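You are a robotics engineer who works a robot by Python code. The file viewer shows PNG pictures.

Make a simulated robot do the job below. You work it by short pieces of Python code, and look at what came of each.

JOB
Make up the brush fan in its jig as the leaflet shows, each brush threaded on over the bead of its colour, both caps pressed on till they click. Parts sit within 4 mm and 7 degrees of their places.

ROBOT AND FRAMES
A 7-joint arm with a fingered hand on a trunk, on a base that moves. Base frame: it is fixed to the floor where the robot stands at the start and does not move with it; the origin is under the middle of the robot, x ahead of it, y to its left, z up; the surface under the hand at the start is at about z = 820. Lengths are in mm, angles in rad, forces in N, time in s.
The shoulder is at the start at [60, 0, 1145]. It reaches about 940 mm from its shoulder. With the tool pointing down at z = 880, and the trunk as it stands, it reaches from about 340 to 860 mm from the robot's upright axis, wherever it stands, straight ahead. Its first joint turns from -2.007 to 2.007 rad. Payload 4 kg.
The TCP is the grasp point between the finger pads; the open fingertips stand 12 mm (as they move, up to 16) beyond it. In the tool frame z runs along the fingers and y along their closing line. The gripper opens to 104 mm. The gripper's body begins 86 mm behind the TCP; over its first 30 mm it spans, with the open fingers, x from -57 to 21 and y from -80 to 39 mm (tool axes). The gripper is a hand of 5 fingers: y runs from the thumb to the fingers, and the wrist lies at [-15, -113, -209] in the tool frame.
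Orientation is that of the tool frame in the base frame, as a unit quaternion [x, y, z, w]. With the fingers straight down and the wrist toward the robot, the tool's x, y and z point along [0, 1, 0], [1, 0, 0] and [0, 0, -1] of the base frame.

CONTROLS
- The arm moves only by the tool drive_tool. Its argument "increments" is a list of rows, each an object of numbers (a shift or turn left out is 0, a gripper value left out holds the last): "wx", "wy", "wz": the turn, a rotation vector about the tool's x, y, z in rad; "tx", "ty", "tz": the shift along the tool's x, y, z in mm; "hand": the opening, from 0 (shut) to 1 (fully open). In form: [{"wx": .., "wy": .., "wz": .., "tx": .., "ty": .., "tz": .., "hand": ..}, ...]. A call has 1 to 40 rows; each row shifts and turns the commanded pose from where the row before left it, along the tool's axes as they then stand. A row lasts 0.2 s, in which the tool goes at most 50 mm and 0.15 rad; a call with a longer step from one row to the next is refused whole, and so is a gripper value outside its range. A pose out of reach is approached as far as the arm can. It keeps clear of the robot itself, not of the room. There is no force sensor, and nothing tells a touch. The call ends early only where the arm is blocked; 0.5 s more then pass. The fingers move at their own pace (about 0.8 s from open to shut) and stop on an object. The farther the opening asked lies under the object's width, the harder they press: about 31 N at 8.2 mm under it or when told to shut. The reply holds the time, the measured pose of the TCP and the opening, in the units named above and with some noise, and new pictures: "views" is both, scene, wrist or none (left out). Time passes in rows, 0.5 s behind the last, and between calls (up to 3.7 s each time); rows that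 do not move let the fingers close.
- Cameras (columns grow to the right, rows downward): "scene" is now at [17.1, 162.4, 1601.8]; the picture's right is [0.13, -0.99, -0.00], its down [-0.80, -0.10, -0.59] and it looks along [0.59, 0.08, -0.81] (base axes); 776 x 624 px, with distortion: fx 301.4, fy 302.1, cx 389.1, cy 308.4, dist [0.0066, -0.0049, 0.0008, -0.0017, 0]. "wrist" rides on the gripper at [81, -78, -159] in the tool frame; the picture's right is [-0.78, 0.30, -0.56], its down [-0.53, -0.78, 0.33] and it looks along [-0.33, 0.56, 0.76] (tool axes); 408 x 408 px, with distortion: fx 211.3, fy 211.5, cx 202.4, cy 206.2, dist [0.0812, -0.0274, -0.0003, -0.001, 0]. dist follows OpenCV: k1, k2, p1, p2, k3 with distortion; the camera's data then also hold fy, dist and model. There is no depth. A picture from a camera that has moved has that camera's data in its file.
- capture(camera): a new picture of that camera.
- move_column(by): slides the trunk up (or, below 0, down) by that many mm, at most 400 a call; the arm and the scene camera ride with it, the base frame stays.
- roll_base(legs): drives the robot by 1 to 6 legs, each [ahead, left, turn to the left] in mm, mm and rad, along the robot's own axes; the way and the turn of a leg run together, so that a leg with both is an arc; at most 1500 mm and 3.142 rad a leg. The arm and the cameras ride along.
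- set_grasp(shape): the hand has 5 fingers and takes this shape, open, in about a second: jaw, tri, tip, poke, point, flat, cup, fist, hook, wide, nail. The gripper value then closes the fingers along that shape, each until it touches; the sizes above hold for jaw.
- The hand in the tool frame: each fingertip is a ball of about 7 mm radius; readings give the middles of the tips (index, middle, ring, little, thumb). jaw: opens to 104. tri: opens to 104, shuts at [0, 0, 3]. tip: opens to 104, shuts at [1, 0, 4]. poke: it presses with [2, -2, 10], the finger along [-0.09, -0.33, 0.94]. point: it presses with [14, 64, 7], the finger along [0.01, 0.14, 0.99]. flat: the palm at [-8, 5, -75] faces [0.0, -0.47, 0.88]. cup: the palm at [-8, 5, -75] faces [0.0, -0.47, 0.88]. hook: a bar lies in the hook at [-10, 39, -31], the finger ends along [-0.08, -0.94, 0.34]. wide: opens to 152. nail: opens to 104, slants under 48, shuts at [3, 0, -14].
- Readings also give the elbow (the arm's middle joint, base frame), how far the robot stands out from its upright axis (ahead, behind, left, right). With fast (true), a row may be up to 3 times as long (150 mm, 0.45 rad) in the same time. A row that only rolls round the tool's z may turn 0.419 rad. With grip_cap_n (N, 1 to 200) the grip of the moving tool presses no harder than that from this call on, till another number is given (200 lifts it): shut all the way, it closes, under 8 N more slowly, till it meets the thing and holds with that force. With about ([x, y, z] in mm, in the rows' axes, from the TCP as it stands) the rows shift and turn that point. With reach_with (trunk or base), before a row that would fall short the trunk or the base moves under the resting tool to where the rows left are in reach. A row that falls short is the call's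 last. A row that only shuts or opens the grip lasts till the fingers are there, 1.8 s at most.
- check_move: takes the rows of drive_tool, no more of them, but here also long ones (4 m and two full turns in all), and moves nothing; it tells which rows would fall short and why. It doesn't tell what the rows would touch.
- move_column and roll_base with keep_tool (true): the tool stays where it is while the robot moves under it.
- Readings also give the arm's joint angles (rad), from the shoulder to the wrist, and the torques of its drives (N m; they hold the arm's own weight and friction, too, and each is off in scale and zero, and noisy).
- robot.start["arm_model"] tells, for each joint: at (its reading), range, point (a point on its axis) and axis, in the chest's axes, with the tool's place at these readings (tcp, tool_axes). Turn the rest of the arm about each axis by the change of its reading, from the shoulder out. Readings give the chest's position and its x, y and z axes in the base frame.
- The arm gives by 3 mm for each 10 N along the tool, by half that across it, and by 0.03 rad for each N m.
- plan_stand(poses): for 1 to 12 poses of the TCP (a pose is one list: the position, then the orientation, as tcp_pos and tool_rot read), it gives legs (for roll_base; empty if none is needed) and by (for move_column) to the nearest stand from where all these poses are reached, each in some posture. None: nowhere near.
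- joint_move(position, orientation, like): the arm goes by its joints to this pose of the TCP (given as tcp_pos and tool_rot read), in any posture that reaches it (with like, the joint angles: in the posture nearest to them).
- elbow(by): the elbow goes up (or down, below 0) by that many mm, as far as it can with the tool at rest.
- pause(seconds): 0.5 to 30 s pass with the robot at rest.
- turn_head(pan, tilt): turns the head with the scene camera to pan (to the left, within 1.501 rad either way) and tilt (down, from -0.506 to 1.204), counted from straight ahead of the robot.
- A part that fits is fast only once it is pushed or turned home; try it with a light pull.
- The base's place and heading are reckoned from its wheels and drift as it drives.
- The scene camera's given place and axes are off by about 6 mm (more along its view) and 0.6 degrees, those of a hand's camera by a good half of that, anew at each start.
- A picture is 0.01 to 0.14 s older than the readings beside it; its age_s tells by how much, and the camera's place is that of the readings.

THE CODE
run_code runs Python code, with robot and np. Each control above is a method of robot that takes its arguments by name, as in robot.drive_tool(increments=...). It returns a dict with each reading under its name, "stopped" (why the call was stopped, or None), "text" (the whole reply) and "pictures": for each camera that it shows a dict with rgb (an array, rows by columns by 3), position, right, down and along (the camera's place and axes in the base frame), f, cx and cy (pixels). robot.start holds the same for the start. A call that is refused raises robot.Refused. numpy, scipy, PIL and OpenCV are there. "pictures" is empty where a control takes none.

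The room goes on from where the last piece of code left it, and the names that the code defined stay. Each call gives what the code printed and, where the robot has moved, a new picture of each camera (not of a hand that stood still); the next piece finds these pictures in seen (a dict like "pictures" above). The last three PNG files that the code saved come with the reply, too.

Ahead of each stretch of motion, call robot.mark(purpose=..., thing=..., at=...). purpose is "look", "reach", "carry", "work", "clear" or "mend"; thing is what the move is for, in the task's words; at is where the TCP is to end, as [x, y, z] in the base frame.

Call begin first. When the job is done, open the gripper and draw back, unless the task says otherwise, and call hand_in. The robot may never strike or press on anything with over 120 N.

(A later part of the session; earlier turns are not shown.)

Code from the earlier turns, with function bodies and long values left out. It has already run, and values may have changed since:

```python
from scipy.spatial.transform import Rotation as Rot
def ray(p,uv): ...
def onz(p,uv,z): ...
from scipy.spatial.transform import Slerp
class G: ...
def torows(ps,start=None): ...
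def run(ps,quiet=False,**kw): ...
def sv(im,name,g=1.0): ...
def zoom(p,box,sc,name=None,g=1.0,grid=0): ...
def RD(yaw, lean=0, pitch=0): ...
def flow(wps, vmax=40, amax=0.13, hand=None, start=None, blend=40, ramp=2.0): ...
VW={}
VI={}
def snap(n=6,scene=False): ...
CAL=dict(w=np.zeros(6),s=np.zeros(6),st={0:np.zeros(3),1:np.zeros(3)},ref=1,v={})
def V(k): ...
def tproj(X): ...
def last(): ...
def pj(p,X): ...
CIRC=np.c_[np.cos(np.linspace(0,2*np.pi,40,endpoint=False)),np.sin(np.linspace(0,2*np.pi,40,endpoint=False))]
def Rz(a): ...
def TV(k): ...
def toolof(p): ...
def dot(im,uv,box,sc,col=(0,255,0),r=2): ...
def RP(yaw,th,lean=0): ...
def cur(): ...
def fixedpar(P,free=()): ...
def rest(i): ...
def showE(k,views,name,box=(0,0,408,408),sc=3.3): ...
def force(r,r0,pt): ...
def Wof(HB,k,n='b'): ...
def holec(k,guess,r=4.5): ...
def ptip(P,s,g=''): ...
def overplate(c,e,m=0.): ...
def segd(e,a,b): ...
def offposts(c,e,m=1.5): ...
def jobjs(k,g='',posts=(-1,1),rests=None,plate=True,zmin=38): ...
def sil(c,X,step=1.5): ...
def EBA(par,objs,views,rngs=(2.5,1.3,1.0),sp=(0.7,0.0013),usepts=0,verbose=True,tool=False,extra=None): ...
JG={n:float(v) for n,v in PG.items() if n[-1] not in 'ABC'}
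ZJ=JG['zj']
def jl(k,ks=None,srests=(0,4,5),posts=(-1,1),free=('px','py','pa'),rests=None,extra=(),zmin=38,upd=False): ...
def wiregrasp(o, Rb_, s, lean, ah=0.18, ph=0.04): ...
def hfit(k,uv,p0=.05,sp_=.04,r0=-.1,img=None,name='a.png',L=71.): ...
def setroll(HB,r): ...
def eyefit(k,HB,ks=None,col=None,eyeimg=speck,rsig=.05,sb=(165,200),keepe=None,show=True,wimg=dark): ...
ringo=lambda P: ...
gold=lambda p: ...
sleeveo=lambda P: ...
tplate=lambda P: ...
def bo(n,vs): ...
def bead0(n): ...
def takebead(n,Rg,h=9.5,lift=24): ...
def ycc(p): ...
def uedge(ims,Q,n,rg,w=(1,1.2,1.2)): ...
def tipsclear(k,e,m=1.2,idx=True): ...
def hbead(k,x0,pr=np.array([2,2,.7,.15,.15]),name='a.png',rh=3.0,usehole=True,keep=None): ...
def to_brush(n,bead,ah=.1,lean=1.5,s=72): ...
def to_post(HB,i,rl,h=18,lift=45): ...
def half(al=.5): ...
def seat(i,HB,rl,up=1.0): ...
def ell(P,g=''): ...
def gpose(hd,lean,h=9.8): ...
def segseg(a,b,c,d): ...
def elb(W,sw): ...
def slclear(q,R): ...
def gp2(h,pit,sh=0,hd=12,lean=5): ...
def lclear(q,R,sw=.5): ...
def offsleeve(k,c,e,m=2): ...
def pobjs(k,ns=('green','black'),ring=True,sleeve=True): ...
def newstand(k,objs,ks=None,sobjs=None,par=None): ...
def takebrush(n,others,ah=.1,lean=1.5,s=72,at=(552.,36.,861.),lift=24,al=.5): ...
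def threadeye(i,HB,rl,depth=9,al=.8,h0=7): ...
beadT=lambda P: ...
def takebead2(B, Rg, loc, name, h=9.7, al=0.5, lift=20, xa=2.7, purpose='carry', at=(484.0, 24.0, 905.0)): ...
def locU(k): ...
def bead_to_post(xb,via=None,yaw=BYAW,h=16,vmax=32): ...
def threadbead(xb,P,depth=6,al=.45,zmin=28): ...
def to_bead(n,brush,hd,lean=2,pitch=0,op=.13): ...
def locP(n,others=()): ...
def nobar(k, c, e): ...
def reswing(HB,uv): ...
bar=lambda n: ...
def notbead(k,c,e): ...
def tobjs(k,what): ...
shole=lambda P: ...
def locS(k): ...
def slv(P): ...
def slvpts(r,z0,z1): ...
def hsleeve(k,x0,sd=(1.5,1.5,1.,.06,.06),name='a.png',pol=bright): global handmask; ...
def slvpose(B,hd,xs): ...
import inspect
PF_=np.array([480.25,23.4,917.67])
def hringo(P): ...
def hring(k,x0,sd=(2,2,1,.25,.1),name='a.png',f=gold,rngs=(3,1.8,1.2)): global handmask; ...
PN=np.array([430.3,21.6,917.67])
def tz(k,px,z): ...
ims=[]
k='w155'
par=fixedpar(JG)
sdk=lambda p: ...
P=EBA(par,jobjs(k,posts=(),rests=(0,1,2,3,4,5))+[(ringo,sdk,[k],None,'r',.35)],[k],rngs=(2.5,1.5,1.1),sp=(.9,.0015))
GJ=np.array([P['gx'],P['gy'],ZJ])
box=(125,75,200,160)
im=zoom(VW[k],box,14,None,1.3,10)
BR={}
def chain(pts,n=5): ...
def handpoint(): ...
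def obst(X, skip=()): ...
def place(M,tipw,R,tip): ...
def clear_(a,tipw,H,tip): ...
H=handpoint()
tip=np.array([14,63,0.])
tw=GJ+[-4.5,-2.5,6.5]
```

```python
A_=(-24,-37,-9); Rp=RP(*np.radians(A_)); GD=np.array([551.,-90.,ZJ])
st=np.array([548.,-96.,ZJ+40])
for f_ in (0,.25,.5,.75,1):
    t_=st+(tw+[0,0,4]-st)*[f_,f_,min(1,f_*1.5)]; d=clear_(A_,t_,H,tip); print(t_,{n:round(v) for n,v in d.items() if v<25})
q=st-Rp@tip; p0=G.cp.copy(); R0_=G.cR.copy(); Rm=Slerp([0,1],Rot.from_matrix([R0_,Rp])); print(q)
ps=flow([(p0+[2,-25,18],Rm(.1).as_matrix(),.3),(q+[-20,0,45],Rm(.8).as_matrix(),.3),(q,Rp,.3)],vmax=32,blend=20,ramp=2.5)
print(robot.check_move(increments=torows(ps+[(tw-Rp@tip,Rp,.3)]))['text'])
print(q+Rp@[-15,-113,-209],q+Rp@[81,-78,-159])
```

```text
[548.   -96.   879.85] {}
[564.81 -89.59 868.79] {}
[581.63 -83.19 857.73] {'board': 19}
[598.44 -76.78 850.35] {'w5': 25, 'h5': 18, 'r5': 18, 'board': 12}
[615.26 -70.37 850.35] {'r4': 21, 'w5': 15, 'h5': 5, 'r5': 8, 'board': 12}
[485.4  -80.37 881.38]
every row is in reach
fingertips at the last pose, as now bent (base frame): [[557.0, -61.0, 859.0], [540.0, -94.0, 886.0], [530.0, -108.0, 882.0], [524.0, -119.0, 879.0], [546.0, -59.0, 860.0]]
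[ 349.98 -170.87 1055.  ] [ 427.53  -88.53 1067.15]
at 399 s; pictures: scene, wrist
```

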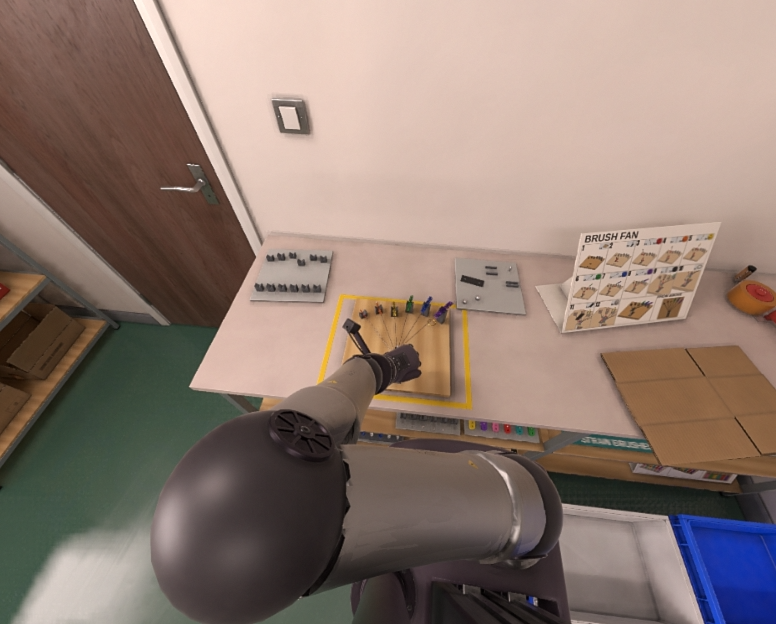

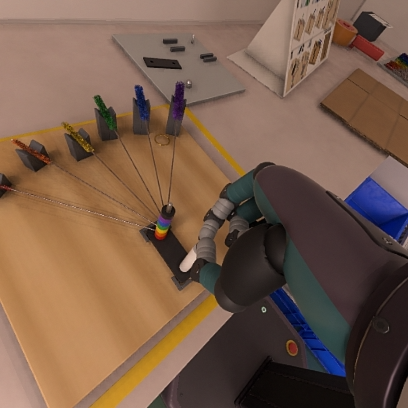

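```python
robot.mark(purpose='mend',thing='gold ring',at=[float(v) for v in tw-Rp@tip])
ps=[(a,b,0.) for a,b,c in ps]
run(ps)
r=robot.set_grasp(shape='point'); G.last=r; G.hand=1.; print(r['text'][:900])
snap(n=6,scene=True); k=last(); print(r['fingertips'])
im=zoom(VW[k],(0,0,408,408),3,None,1.3,50); dot(im,tproj(np.array(r['fingertips'])),(0,0,408,408),3,(255,0,0),3); sv(im,'a.png')
zoom(VW['s'+k[1:]],(345,290,495,430),9,'b.png',1.3,10)
```

```text
t 401.6 stop None tcp [487.2, -80.7, 878.1] gap 0.0 q [-1.03, 1.309, -0.997, 2.499, -0.492, -1.333, 2.053] tq [0.33, -18.08, -3.12, 1.61, 0.89, -0.39, -0.04]
   meas-cmd [ 1.8  -0.33 -3.28] rot [-4.38 -1.84 -4.51] mrad; chest [89.1, -163.9, 1143.3]
clock: 403.2
tcp_pos: [487.2, -80.4, 877.9]
tool_rot: [0.809, 0.493, 0.224, -0.231]
finger_gap: 0.0
shape: point
fingertips: [[14.4, 65.8, -1.4], [-9.0, -7.7, -54.4], [-25.1, -10.6, -55.9], [-37.2, -9.9, -63.3], [18.4, 33.1, -27.8]]
joint angles: [-1.031, 1.309, -0.997, 2.499, -0.492, -1.332, 2.054]
joint torques: [0.13, -18.77, -3.31, 1.85, 0.82, -0.44, -0.06]
elbow: [316.3, 127.6, 1232.2]
trunk travel left (down, up): [-726.0, 264.0]
robot x, y, heading: [89.3, -164.2, 0.011]
stands out: [475.0, 276.0, 369.0, 276.0]
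chest position: [89.0, -163.8, 1143.3]
chest axes: [[1.0, 0.0094, -0.001], [-0.0094, 1.0, -0.0015], [0.001, 0.0015, 1.0]]
head pan, tilt: [0.131, 0.937]
view w156
[[14.4, 65.8, -1.4], [-9.0, -7.7, -54.4], [-25.1, -10.6, -55.9], [-37.2, -9.9, -63.3], [18.4, 33.1, -27.8]]
at 403 s; pictures: scene, wrist, a.png, b.png
```

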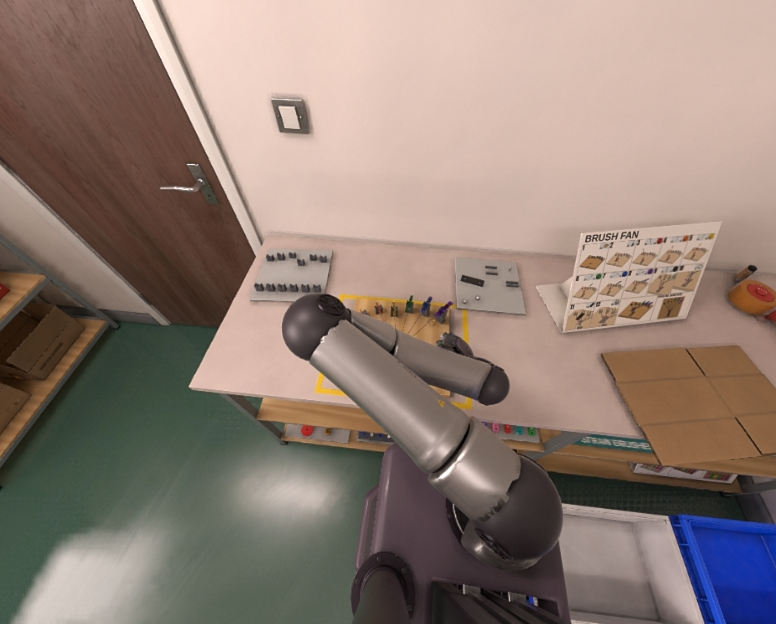

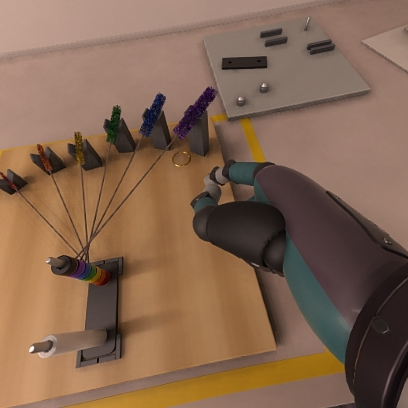

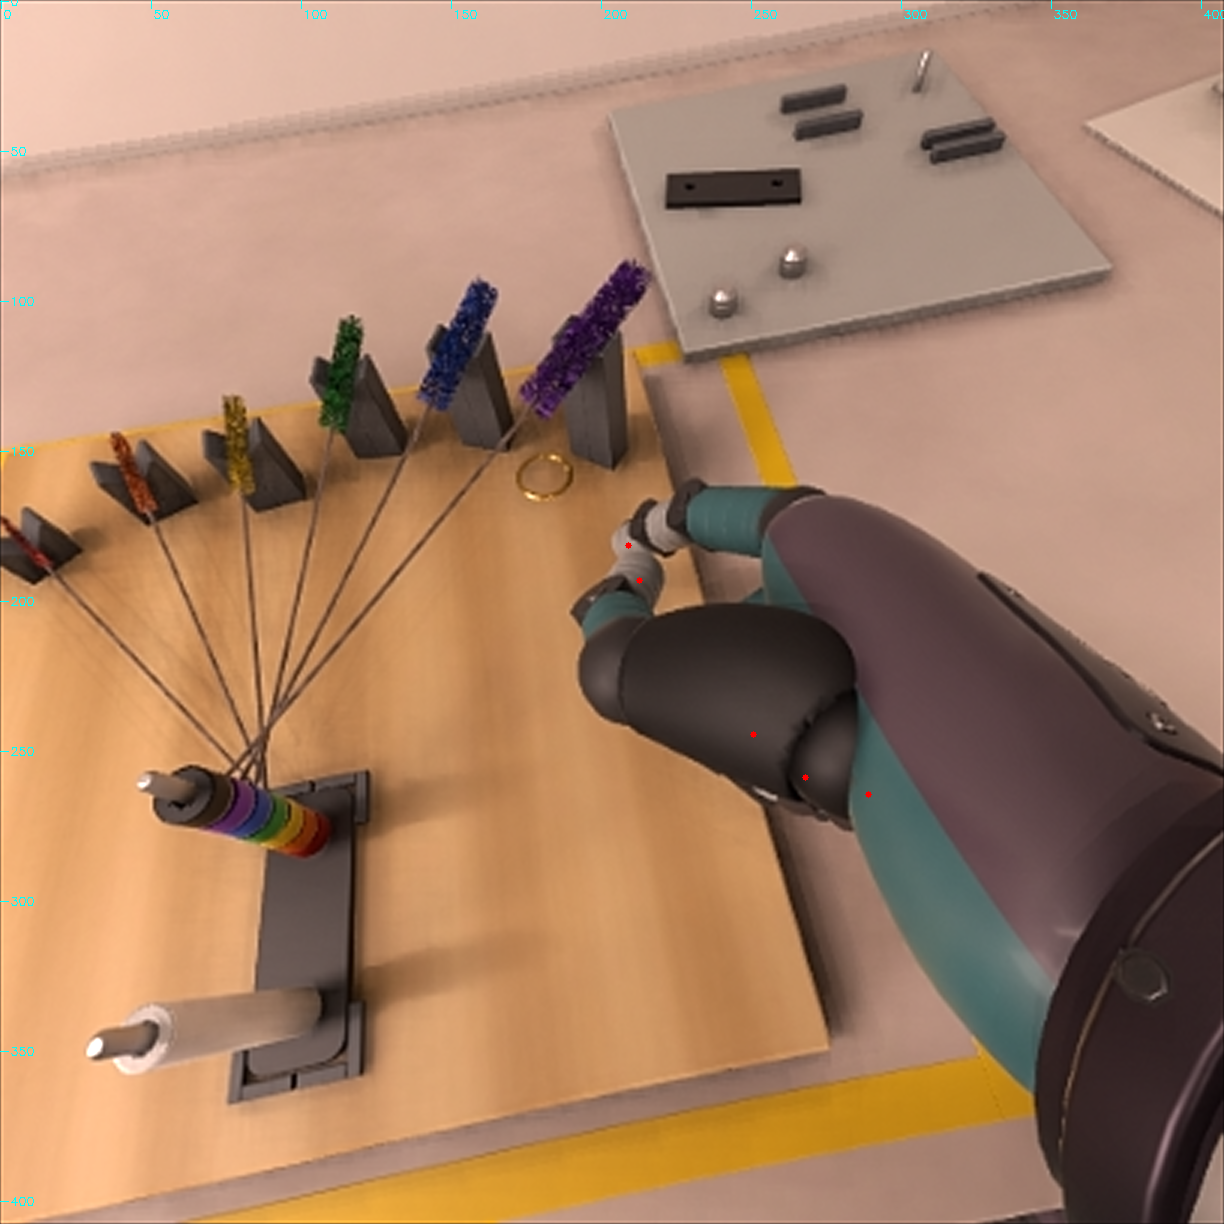

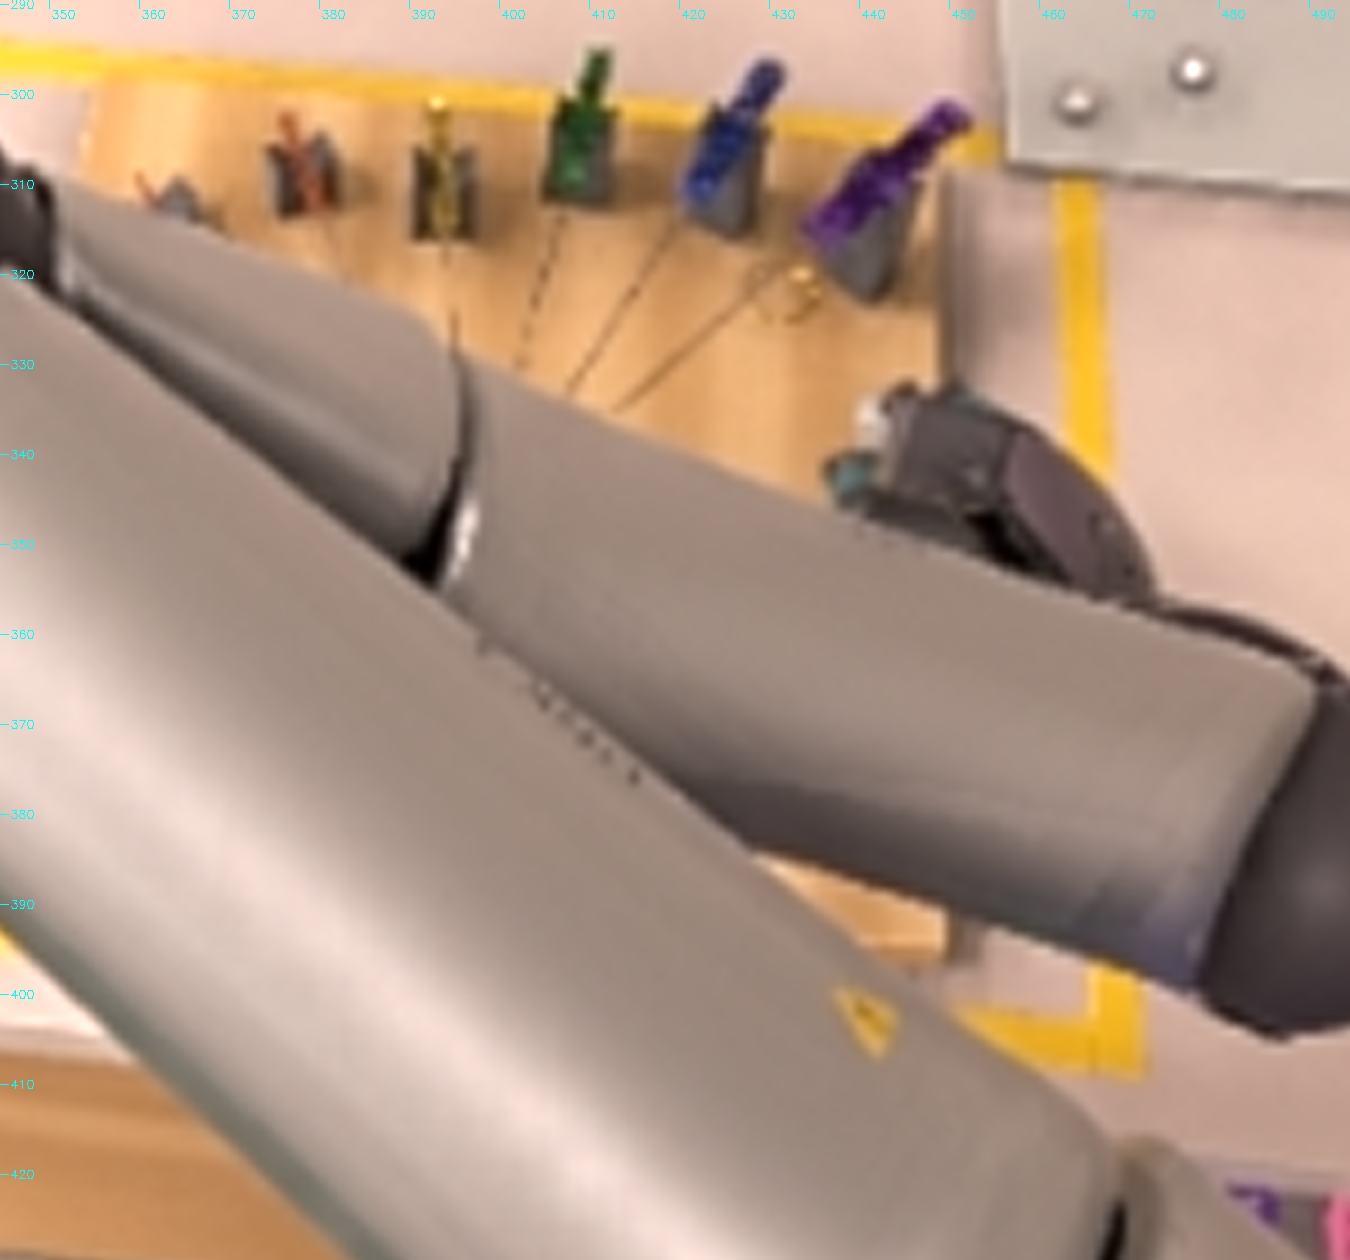

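```python
T=TV(k)
def atx(px,x):
    d=ray(T,px).ravel() if False else None
    a=onz(T,[px],0).ravel(); c=T['position']; return c+(a-c)*(x-c[0])/(a[0]-c[0])
for n,px,xx,rp in (('iDIP',(218.5,175.5),14.3,9),('iPIP',(231,170),14,11),('iMCP',(268,177),12,17),('tIP',(200,201),17.5,11),('tMCP',(208,224),15,17),('tCMC',(275,250),8,27)):
    X=atx(px,xx); print(n,X,'r',rp*np.linalg.norm(X-T['position'])/211.4)
VI[k]['mask']=[((209,181),(268,172),14),((200,200),(208,224),19),((208,224),(270,240),30),((209,181),(200,200),12)]
P=jl(k,rests=(1,2,3,4,5),posts=(),free=()); p,R=toolof(V(k))
par=fixedpar(JG); par.update({'gx':(GJ[0],2),'gy':(GJ[1],2),'gR':(11.54,0),'gz':(1.1,0),'zt':(ZJ,0)})
P=EBA(par,jobjs(k,posts=(),rests=(1,2,3,4,5))+[(ringo,sdk,[k],None,'r',.35)],[k],rngs=(2.5,1.5,1.1),sp=(.9,.0015))
box=(160,140,300,280); im=zoom(VW[k],box,10,None,1.3,10); dot(im,pj(V(k),ringo(P)),box,10,r=1); sv(im,'a.png'); showE(k,[k],'b.png')
```

```text
iDIP [ 14.3   63.08 -18.67] r 8.805833342751141
iPIP [ 14.    57.65 -38.39] r 9.914309585146759
iMCP [ 12.    22.8  -82.82] r 11.346791992336007
tIP [17.5  34.66 -6.02] r 10.253006024795642
tMCP [ 15.     2.06 -31.3 ] r 12.957949918745543
tCMC [  8.   -27.9  -91.18] r 13.828642160641493
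tcp [486.73 -78.04 878.19] -cmd [ 1.32  2.33 -3.2 ] dv [ 0.45  0.77  0.48 -0.28 -2.23 -4.38] {} rms 0.50 far post [480.19  23.67 917.67]
{'gx': 620.059, 'gy': -67.963} rms 0.5160478473349653
w156 dv [ 0.47  0.74  0.47 -0.17 -2.14 -4.36] [486.73 -78.04 878.17]
at 403 s; pictures: a.png, b.png
```

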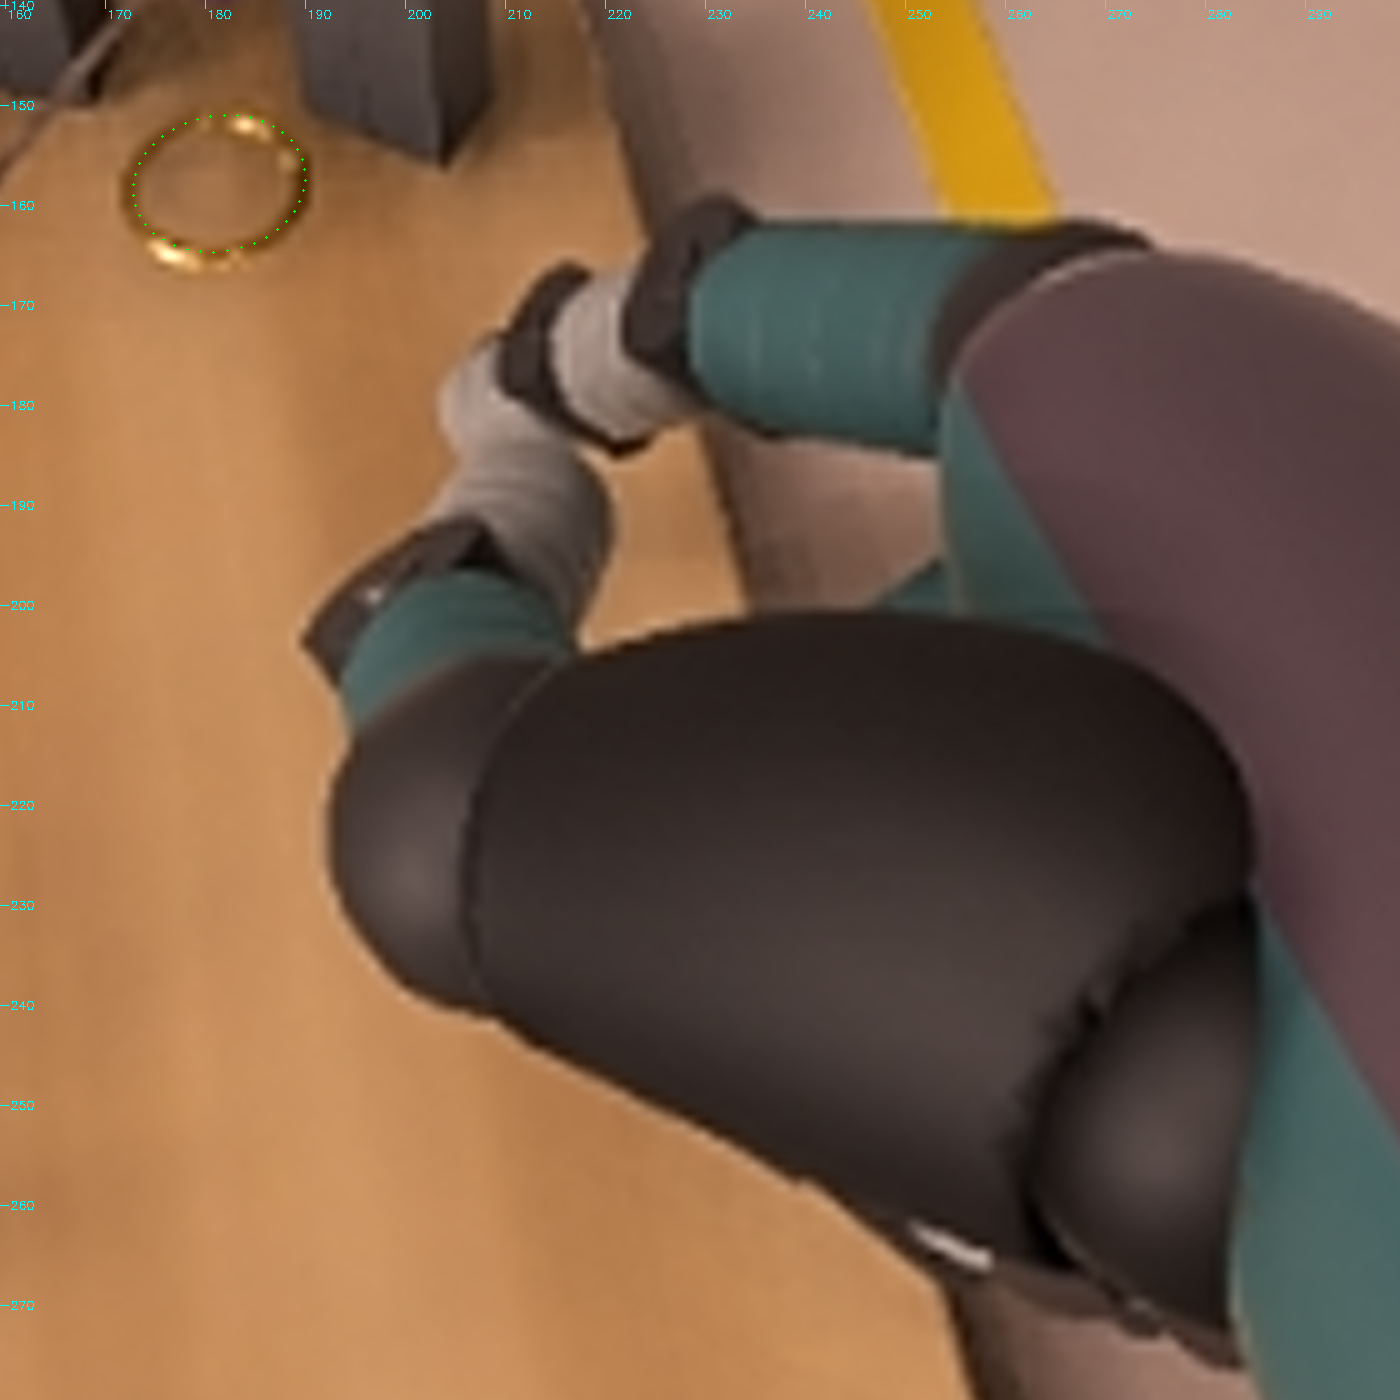

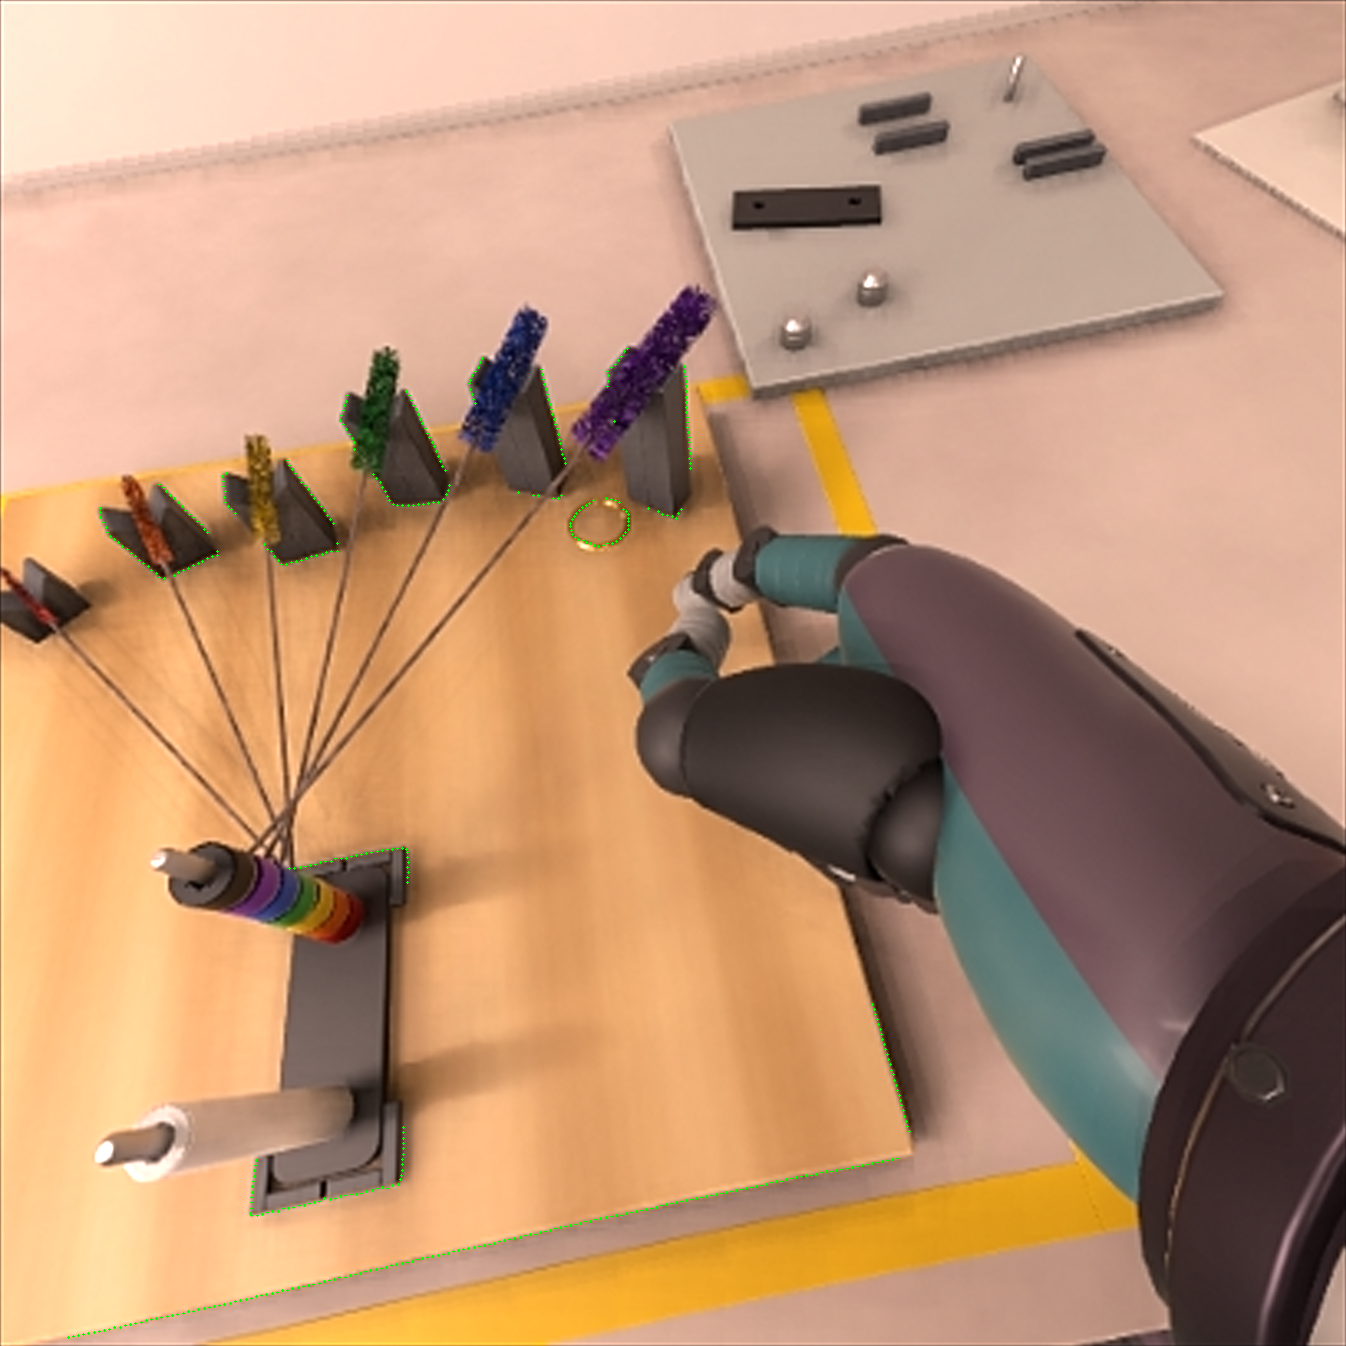

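```python
def handpoint():
    idx=chain([(14.4,65.8,-1.4,6.5),(14.3,63,-18.7,8.8),(14,57.6,-38.4,9.9),(12,22.8,-82.8,11.5),(8,-20,-105,15)],7)
    oth=[chain(c) for c in ([(-7,25,-80,13),(-8,22,-33,9.5),(-9,-4,-32,8.5),(-9,-7.7,-54,7)],[(-26,22,-80,13),(-26,20,-36,9),(-26,-4,-34,8),(-25,-10.6,-56,7)],[(-45,15,-85,13),(-47,17,-50,9),(-43,-3,-45,8),(-37,-10,-63,7)],
        [(8,-28,-91,16),(10,-12,-60,18),(15,2,-31,13),(17.5,29,-13,10.3),(18.4,33,-27.8,8)],[(-40,10,-90,16),(-40,-45,-120,18),(-15,-113,-209,40)],[(20,-60,-130,15),(81,-78,-159,25)])]
    return idx,np.concatenate(oth)
H=handpoint(); tip=np.array([14.4,65.8,-1.4]); GJ=np.array([619.9,-68.1,ZJ]); tw=GJ+[-5.2,-2.6,6.5]
for hd in range(-50,1,5):
    best=max(((min(clear_((hd,th,le),tw,H,tip).values()),th,le) for th in range(-55,-20,2) for le in range(-26,10,3)))
    d=clear_((hd,)+best[1:],tw,H,tip); print(hd,np.round(best,1),{n:round(v) for n,v in d.items() if v<20})
print(clear_(A_,tw,H,tip))
```

```text
-50 [ -2.5 -43.   -8. ] {'w4': 15, 'w5': -2, 'h5': 10, 'r5': 12, 'board': -2}
-45 [  1.1 -37.   -2. ] {'w4': 19, 'w5': 1, 'h5': 6, 'r5': 12, 'board': 1}
-40 [  3.7 -35.   -2. ] {'w5': 5, 'h5': 6, 'r5': 12, 'board': 4}
-35 [  6.1 -37.   -8. ] {'w5': 7, 'h5': 7, 'r5': 10, 'board': 6}
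-30 [  7.1 -37.  -11. ] {'w5': 9, 'h5': 7, 'r5': 8, 'board': 9}
-25 [  6.3 -35.   -5. ] {'w5': 15, 'h5': 7, 'r5': 9, 'board': 6}
-20 [  6.3 -35.   -5. ] {'w5': 16, 'h5': 7, 'r5': 7, 'board': 6}
-15 [  6.1 -33.   -2. ] {'w5': 16, 'h5': 7, 'r5': 7, 'board': 6}
-10 [  5.4 -31.   -2. ] {'w5': 16, 'h5': 5, 'r5': 5, 'board': 8}
-5 [  5.2 -29.    1. ] {'w5': 15, 'h5': 5, 'r5': 6, 'board': 6}
0 [  4.3 -27.    4. ] {'w5': 15, 'h5': 5, 'r5': 6, 'board': 4}
{'w3': 63.33651306393285, 'h3': 68.08191823971008, 'r3': 64.97329803337153, 'w4': 36.35992335280714, 'h4': 37.053162502140964, 'r4': 22.136215894624964, 'w5': 15.235783406763716, 'h5': 7.64601468124901, 'r5': 6.3359823328185545, 'far': 89.97533761381565, 'near': 114.93987457118988, 'board': 6.97331795466539}
at 403 s; pictures: none, as the robot has not moved
```

```python
half(.55); r0=G.last; Rp=RP(*np.radians((-26,-37,-8))); print(clear_((-26,-37,-8),tw+[0,0,5],H,tip))
ps=flow([(np.array([584,-81,ZJ+16])-Rp@tip,Rp),(tw+[-1.5,-.5,5.5]-Rp@tip,Rp)],vmax=12,blend=15,ramp=3)
run(ps); print(force(G.last,r0,tip),G.last['fingertips'][0])
snap(n=6,scene=True); k=last(); VI[k]['mask']=VI['w156']['mask']
P=jl(k,rests=(0,1,2,3,4),posts=(),free=()); p,R=toolof(V(k)); print('tip',p+R@tip,'want',tw)
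box=(150,100,290,240); im=zoom(VW[k],box,10,None,1.3,10); dot(im,pj(V(k),np.c_[CIRC*11.54,np.full(len(CIRC),1.1)]+GJ),box,10,r=1); dot(im,tproj(tip),box,10,(255,0,0),3); sv(im,'a.png')
```

```text
{'w3': 61.167954759419764, 'h3': 66.19383286575012, 'r3': 64.97329803337153, 'w4': 33.21476782032471, 'h4': 34.361875526795856, 'r4': 22.136215894624964, 'w5': 11.422228185753983, 'h5': 5.009830615219023, 'r5': 7.544792345115562, 'far': 86.65251101292543, 'near': 111.33431912697941, 'board': 11.135767469182042}
t 405.6 stop None tcp [549.6, -52.1, 850.2] gap 0.0 q [-1.04, 1.328, -0.939, 2.299, -0.438, -1.136, 2.131] tq [-0.04, -20.88, -3.79, 1.18, 0.9, -0.3, 0.02]
   meas-cmd [ 0.86 -0.48 -1.12] rot [1.94 2.3  7.56] mrad; chest [89.2, -163.7, 1143.8]
(array([-1.69,  0.03,  0.5 ]), 11.54639713163042) [13.9, 61.9, -0.4]
view w157
tcp [547.96 -49.89 850.42] -cmd [-0.78  1.73 -0.9 ] dv [-1.84  1.4   0.78 -0.48 -3.79 -6.09] {} rms 0.77 far post [480.19  23.67 917.67]
tip [612.46 -69.34 850.97] want [614.7  -70.7  846.35]
at 406 s; pictures: scene, wrist, a.png
```

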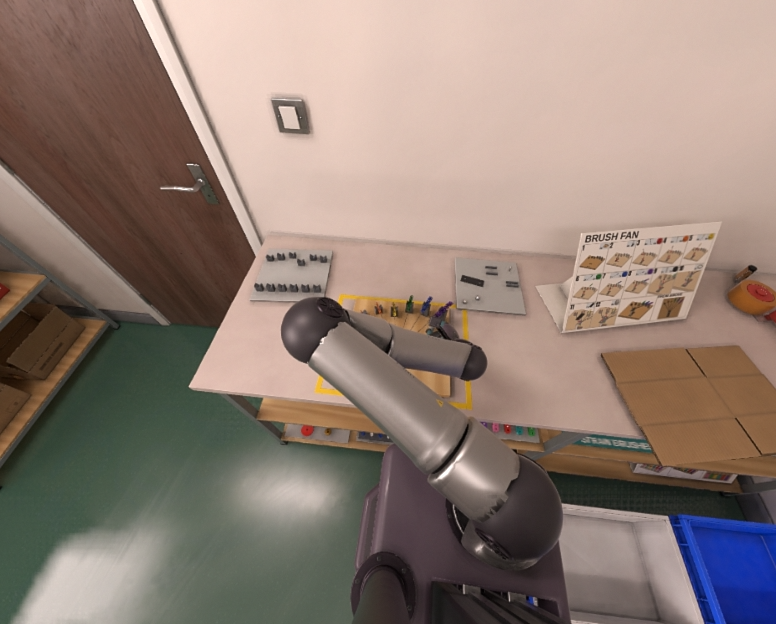

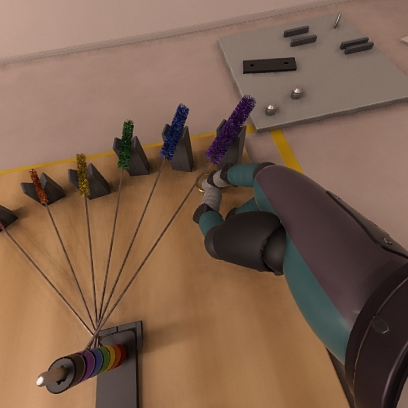

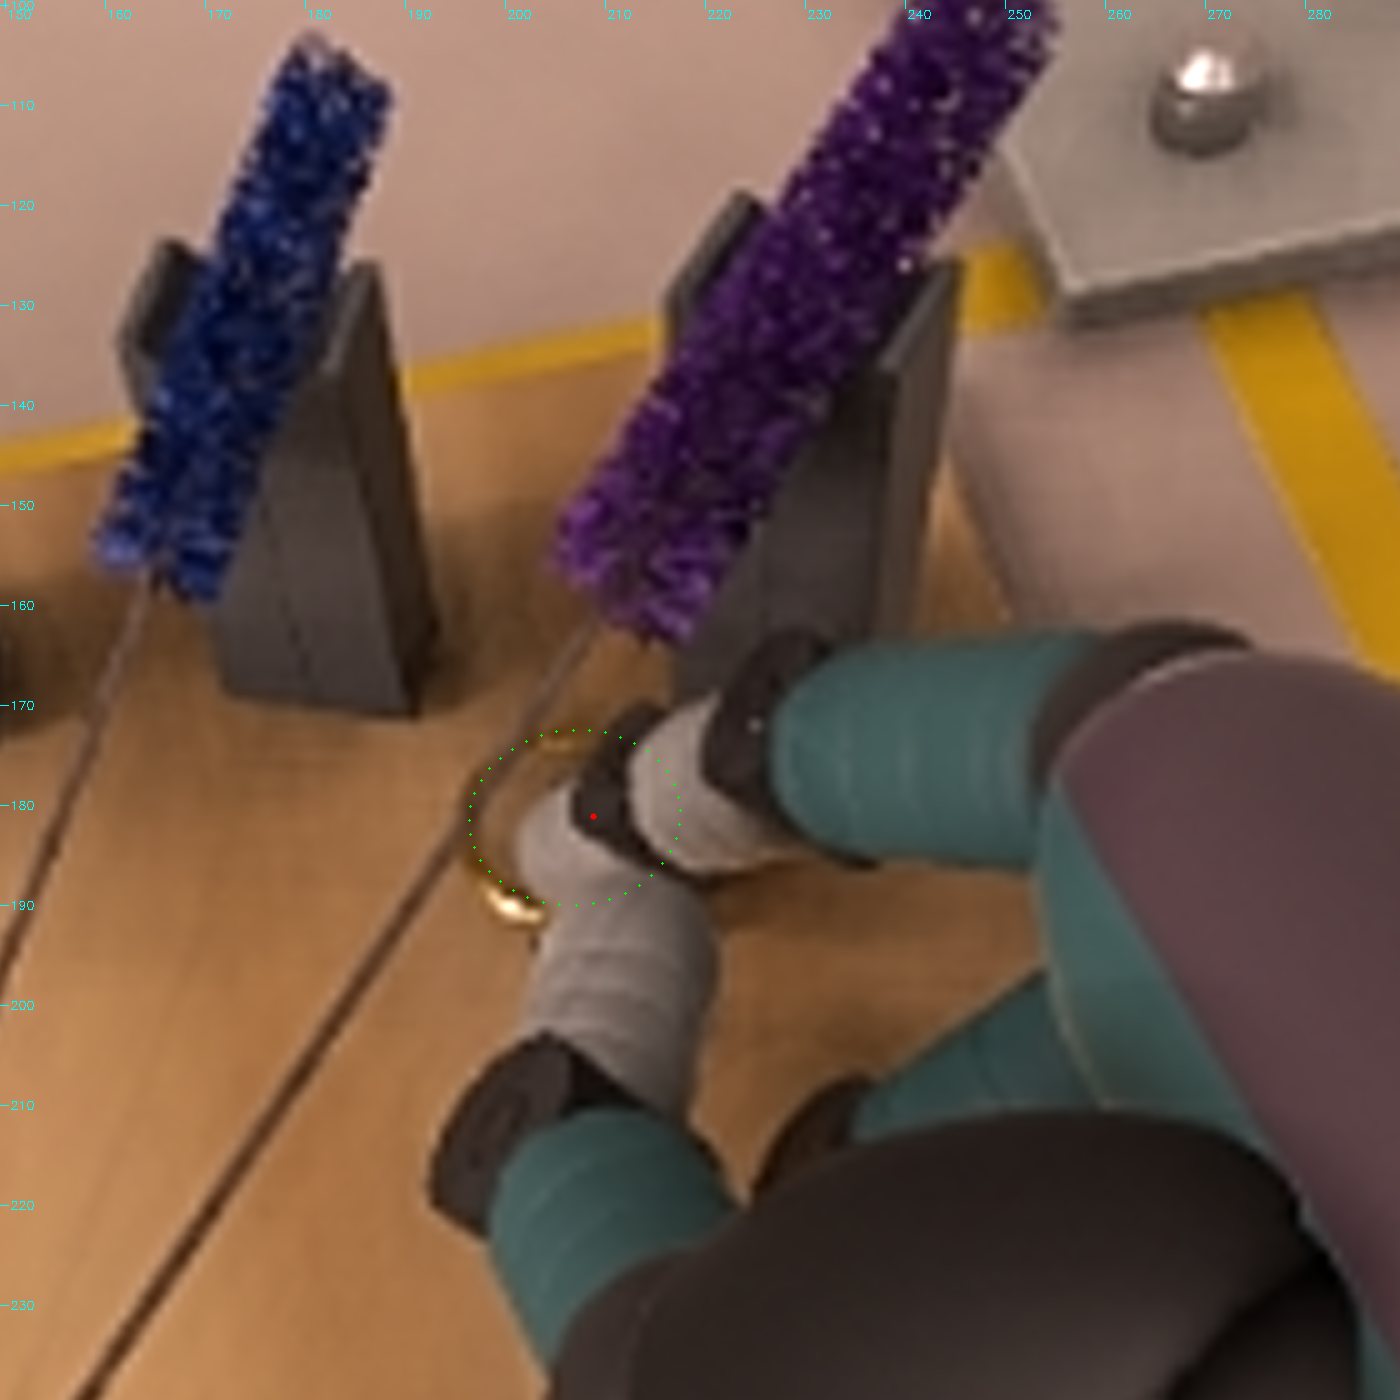

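```python
print(G.last['fingertips']); tip=np.array([14,62.5,-.3])
VI[k]['mask']=[((208,184),(268,172),14),((202,212),(215,240),19),((215,240),(270,240),32),((209,184),(205,212),12)]
CAL['v'].pop(k)
par=fixedpar(JG); par.update({'gx':(GJ[0],0),'gy':(GJ[1],0),'gR':(11.54,0),'gz':(1.1,0),'zt':(ZJ,0)})
ob=jobjs(k,posts=(),rests=(1,2,3,4))
P=EBA(par,[ob[0]]+ob[2:],[k],rngs=(3,1.8,1.1),sp=(.9,.0015)); showE(k,[k],'b.png')
p,R=toolof(V(k)); print(p-G.cp,'tip',p+R@tip,'want',tw)
box=(180,155,240,215); im=zoom(VW[k],box,16,None,1.3,10); dot(im,pj(V(k),np.c_[CIRC*11.54,np.full(len(CIRC),1.1)]+GJ),box,16,r=2); dot(im,tproj(tip),box,16,(255,0,0),3); sv(im,'a.png')
```

```text
[[13.9, 61.9, -0.4], [-8.9, -6.8, -58.6], [-25.5, -9.4, -61.8], [-36.9, -10.1, -66.7], [17.3, 30.8, -26.8]]
{} rms 0.7089694800162235
w157 dv [-0.91  0.99  1.6  -0.82  0.33 -3.47] [548.13 -50.2  850.99]
[-0.61  1.42 -0.33] tip [609.75 -67.68 850.65] want [614.7  -70.7  846.35]
at 406 s; pictures: b.png, a.png
```

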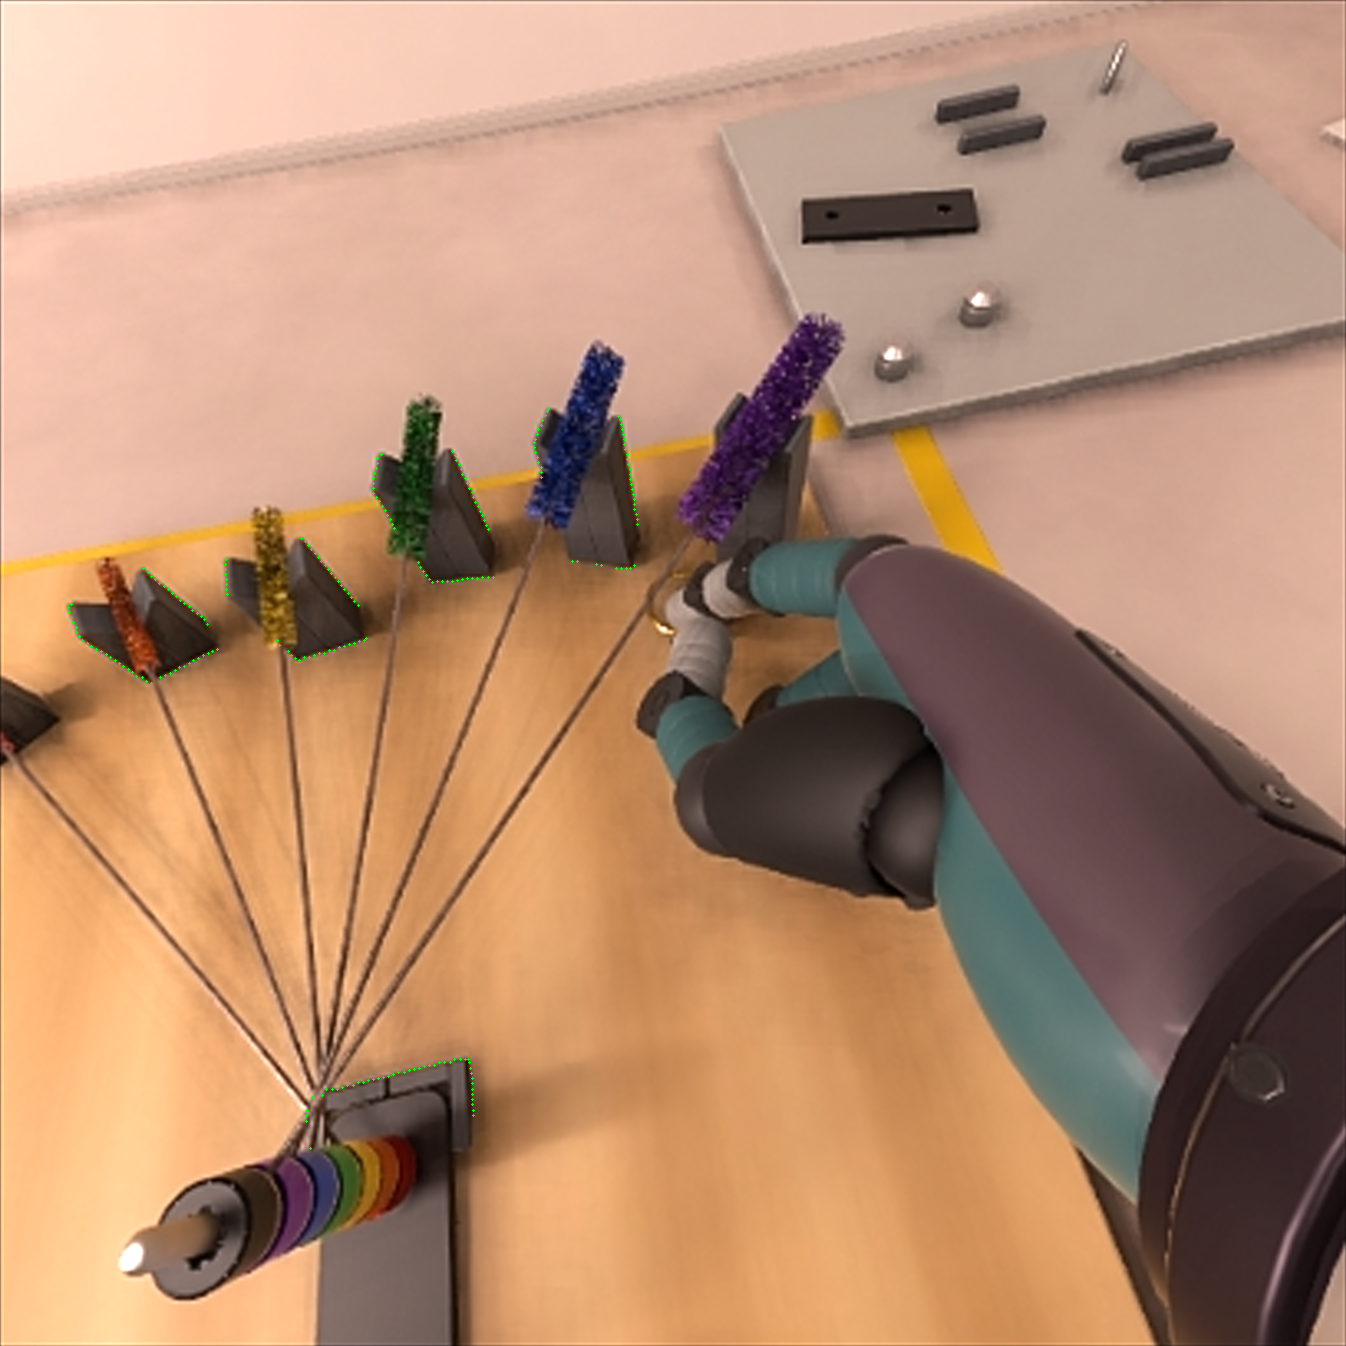

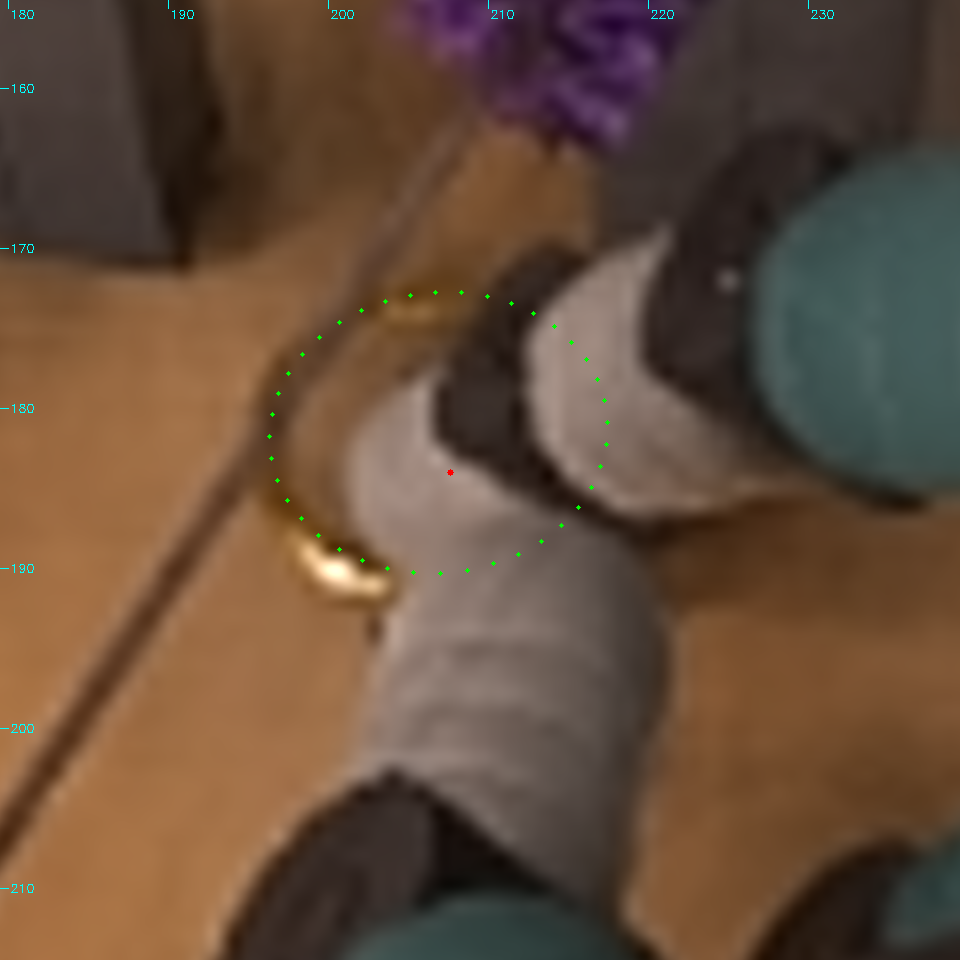

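```python
r0=G.last; c=G.cp.copy()
run([(c+[3,-1.4,0],G.cR,1.),(c+[4.8,-2.3,-1.5],G.cR,1.),(c+[4.8,-2.3,-3.8],G.cR,1.),(c+[4.8,-2.3,-5.6],G.cR,1.)]); print(force(G.last,r0,tip),G.last['fingertips'][0])
snap(n=6); k=last(); VI[k]['mask']=VI['w157']['mask']
def locJ(k,rests=(1,2,3,4)):
    ob=jobjs(k,posts=(),rests=rests); P=EBA(fixedpar(JG),[ob[0]]+ob[2:],[k],rngs=(3,1.8,1.1),sp=(.9,.0015)); return toolof(V(k))
p,R=locJ(k); print(p-G.cp,'tip',p+R@tip,'want',tw)
box=(180,155,240,215); im=zoom(VW[k],box,16,None,1.3,10); dot(im,pj(V(k),np.c_[CIRC*11.54,np.full(len(CIRC),1.1)]+GJ),box,16,r=2); dot(im,tproj(tip),box,16,(255,0,0),3); sv(im,'a.png')
```

```text
t 406.6 stop None tcp [555.3, -55.0, 846.7] gap 0.0 q [-1.019, 1.34, -0.934, 2.278, -0.431, -1.136, 2.124] tq [0.0, -19.2, -3.29, 0.94, 0.5, -0.19, -0.08]
   meas-cmd [ 1.76 -1.08  0.98] rot [ 4.64 -4.73  3.67] mrad; chest [89.8, -163.3, 1144.6]
(array([-0.3 , -0.31,  2.22]), 5.243517572448078) [14.8, 61.8, 0.0]
view w158
{} rms 0.675365032140416
w158 dv [ 0.14  1.63  1.3  -0.64  0.65 -4.25] [554.23 -53.39 847.01]
[0.69 0.53 1.29] tip [615.8  -71.03 847.18] want [614.7  -70.7  846.35]
at 407 s; pictures: scene, wrist, a.png
```

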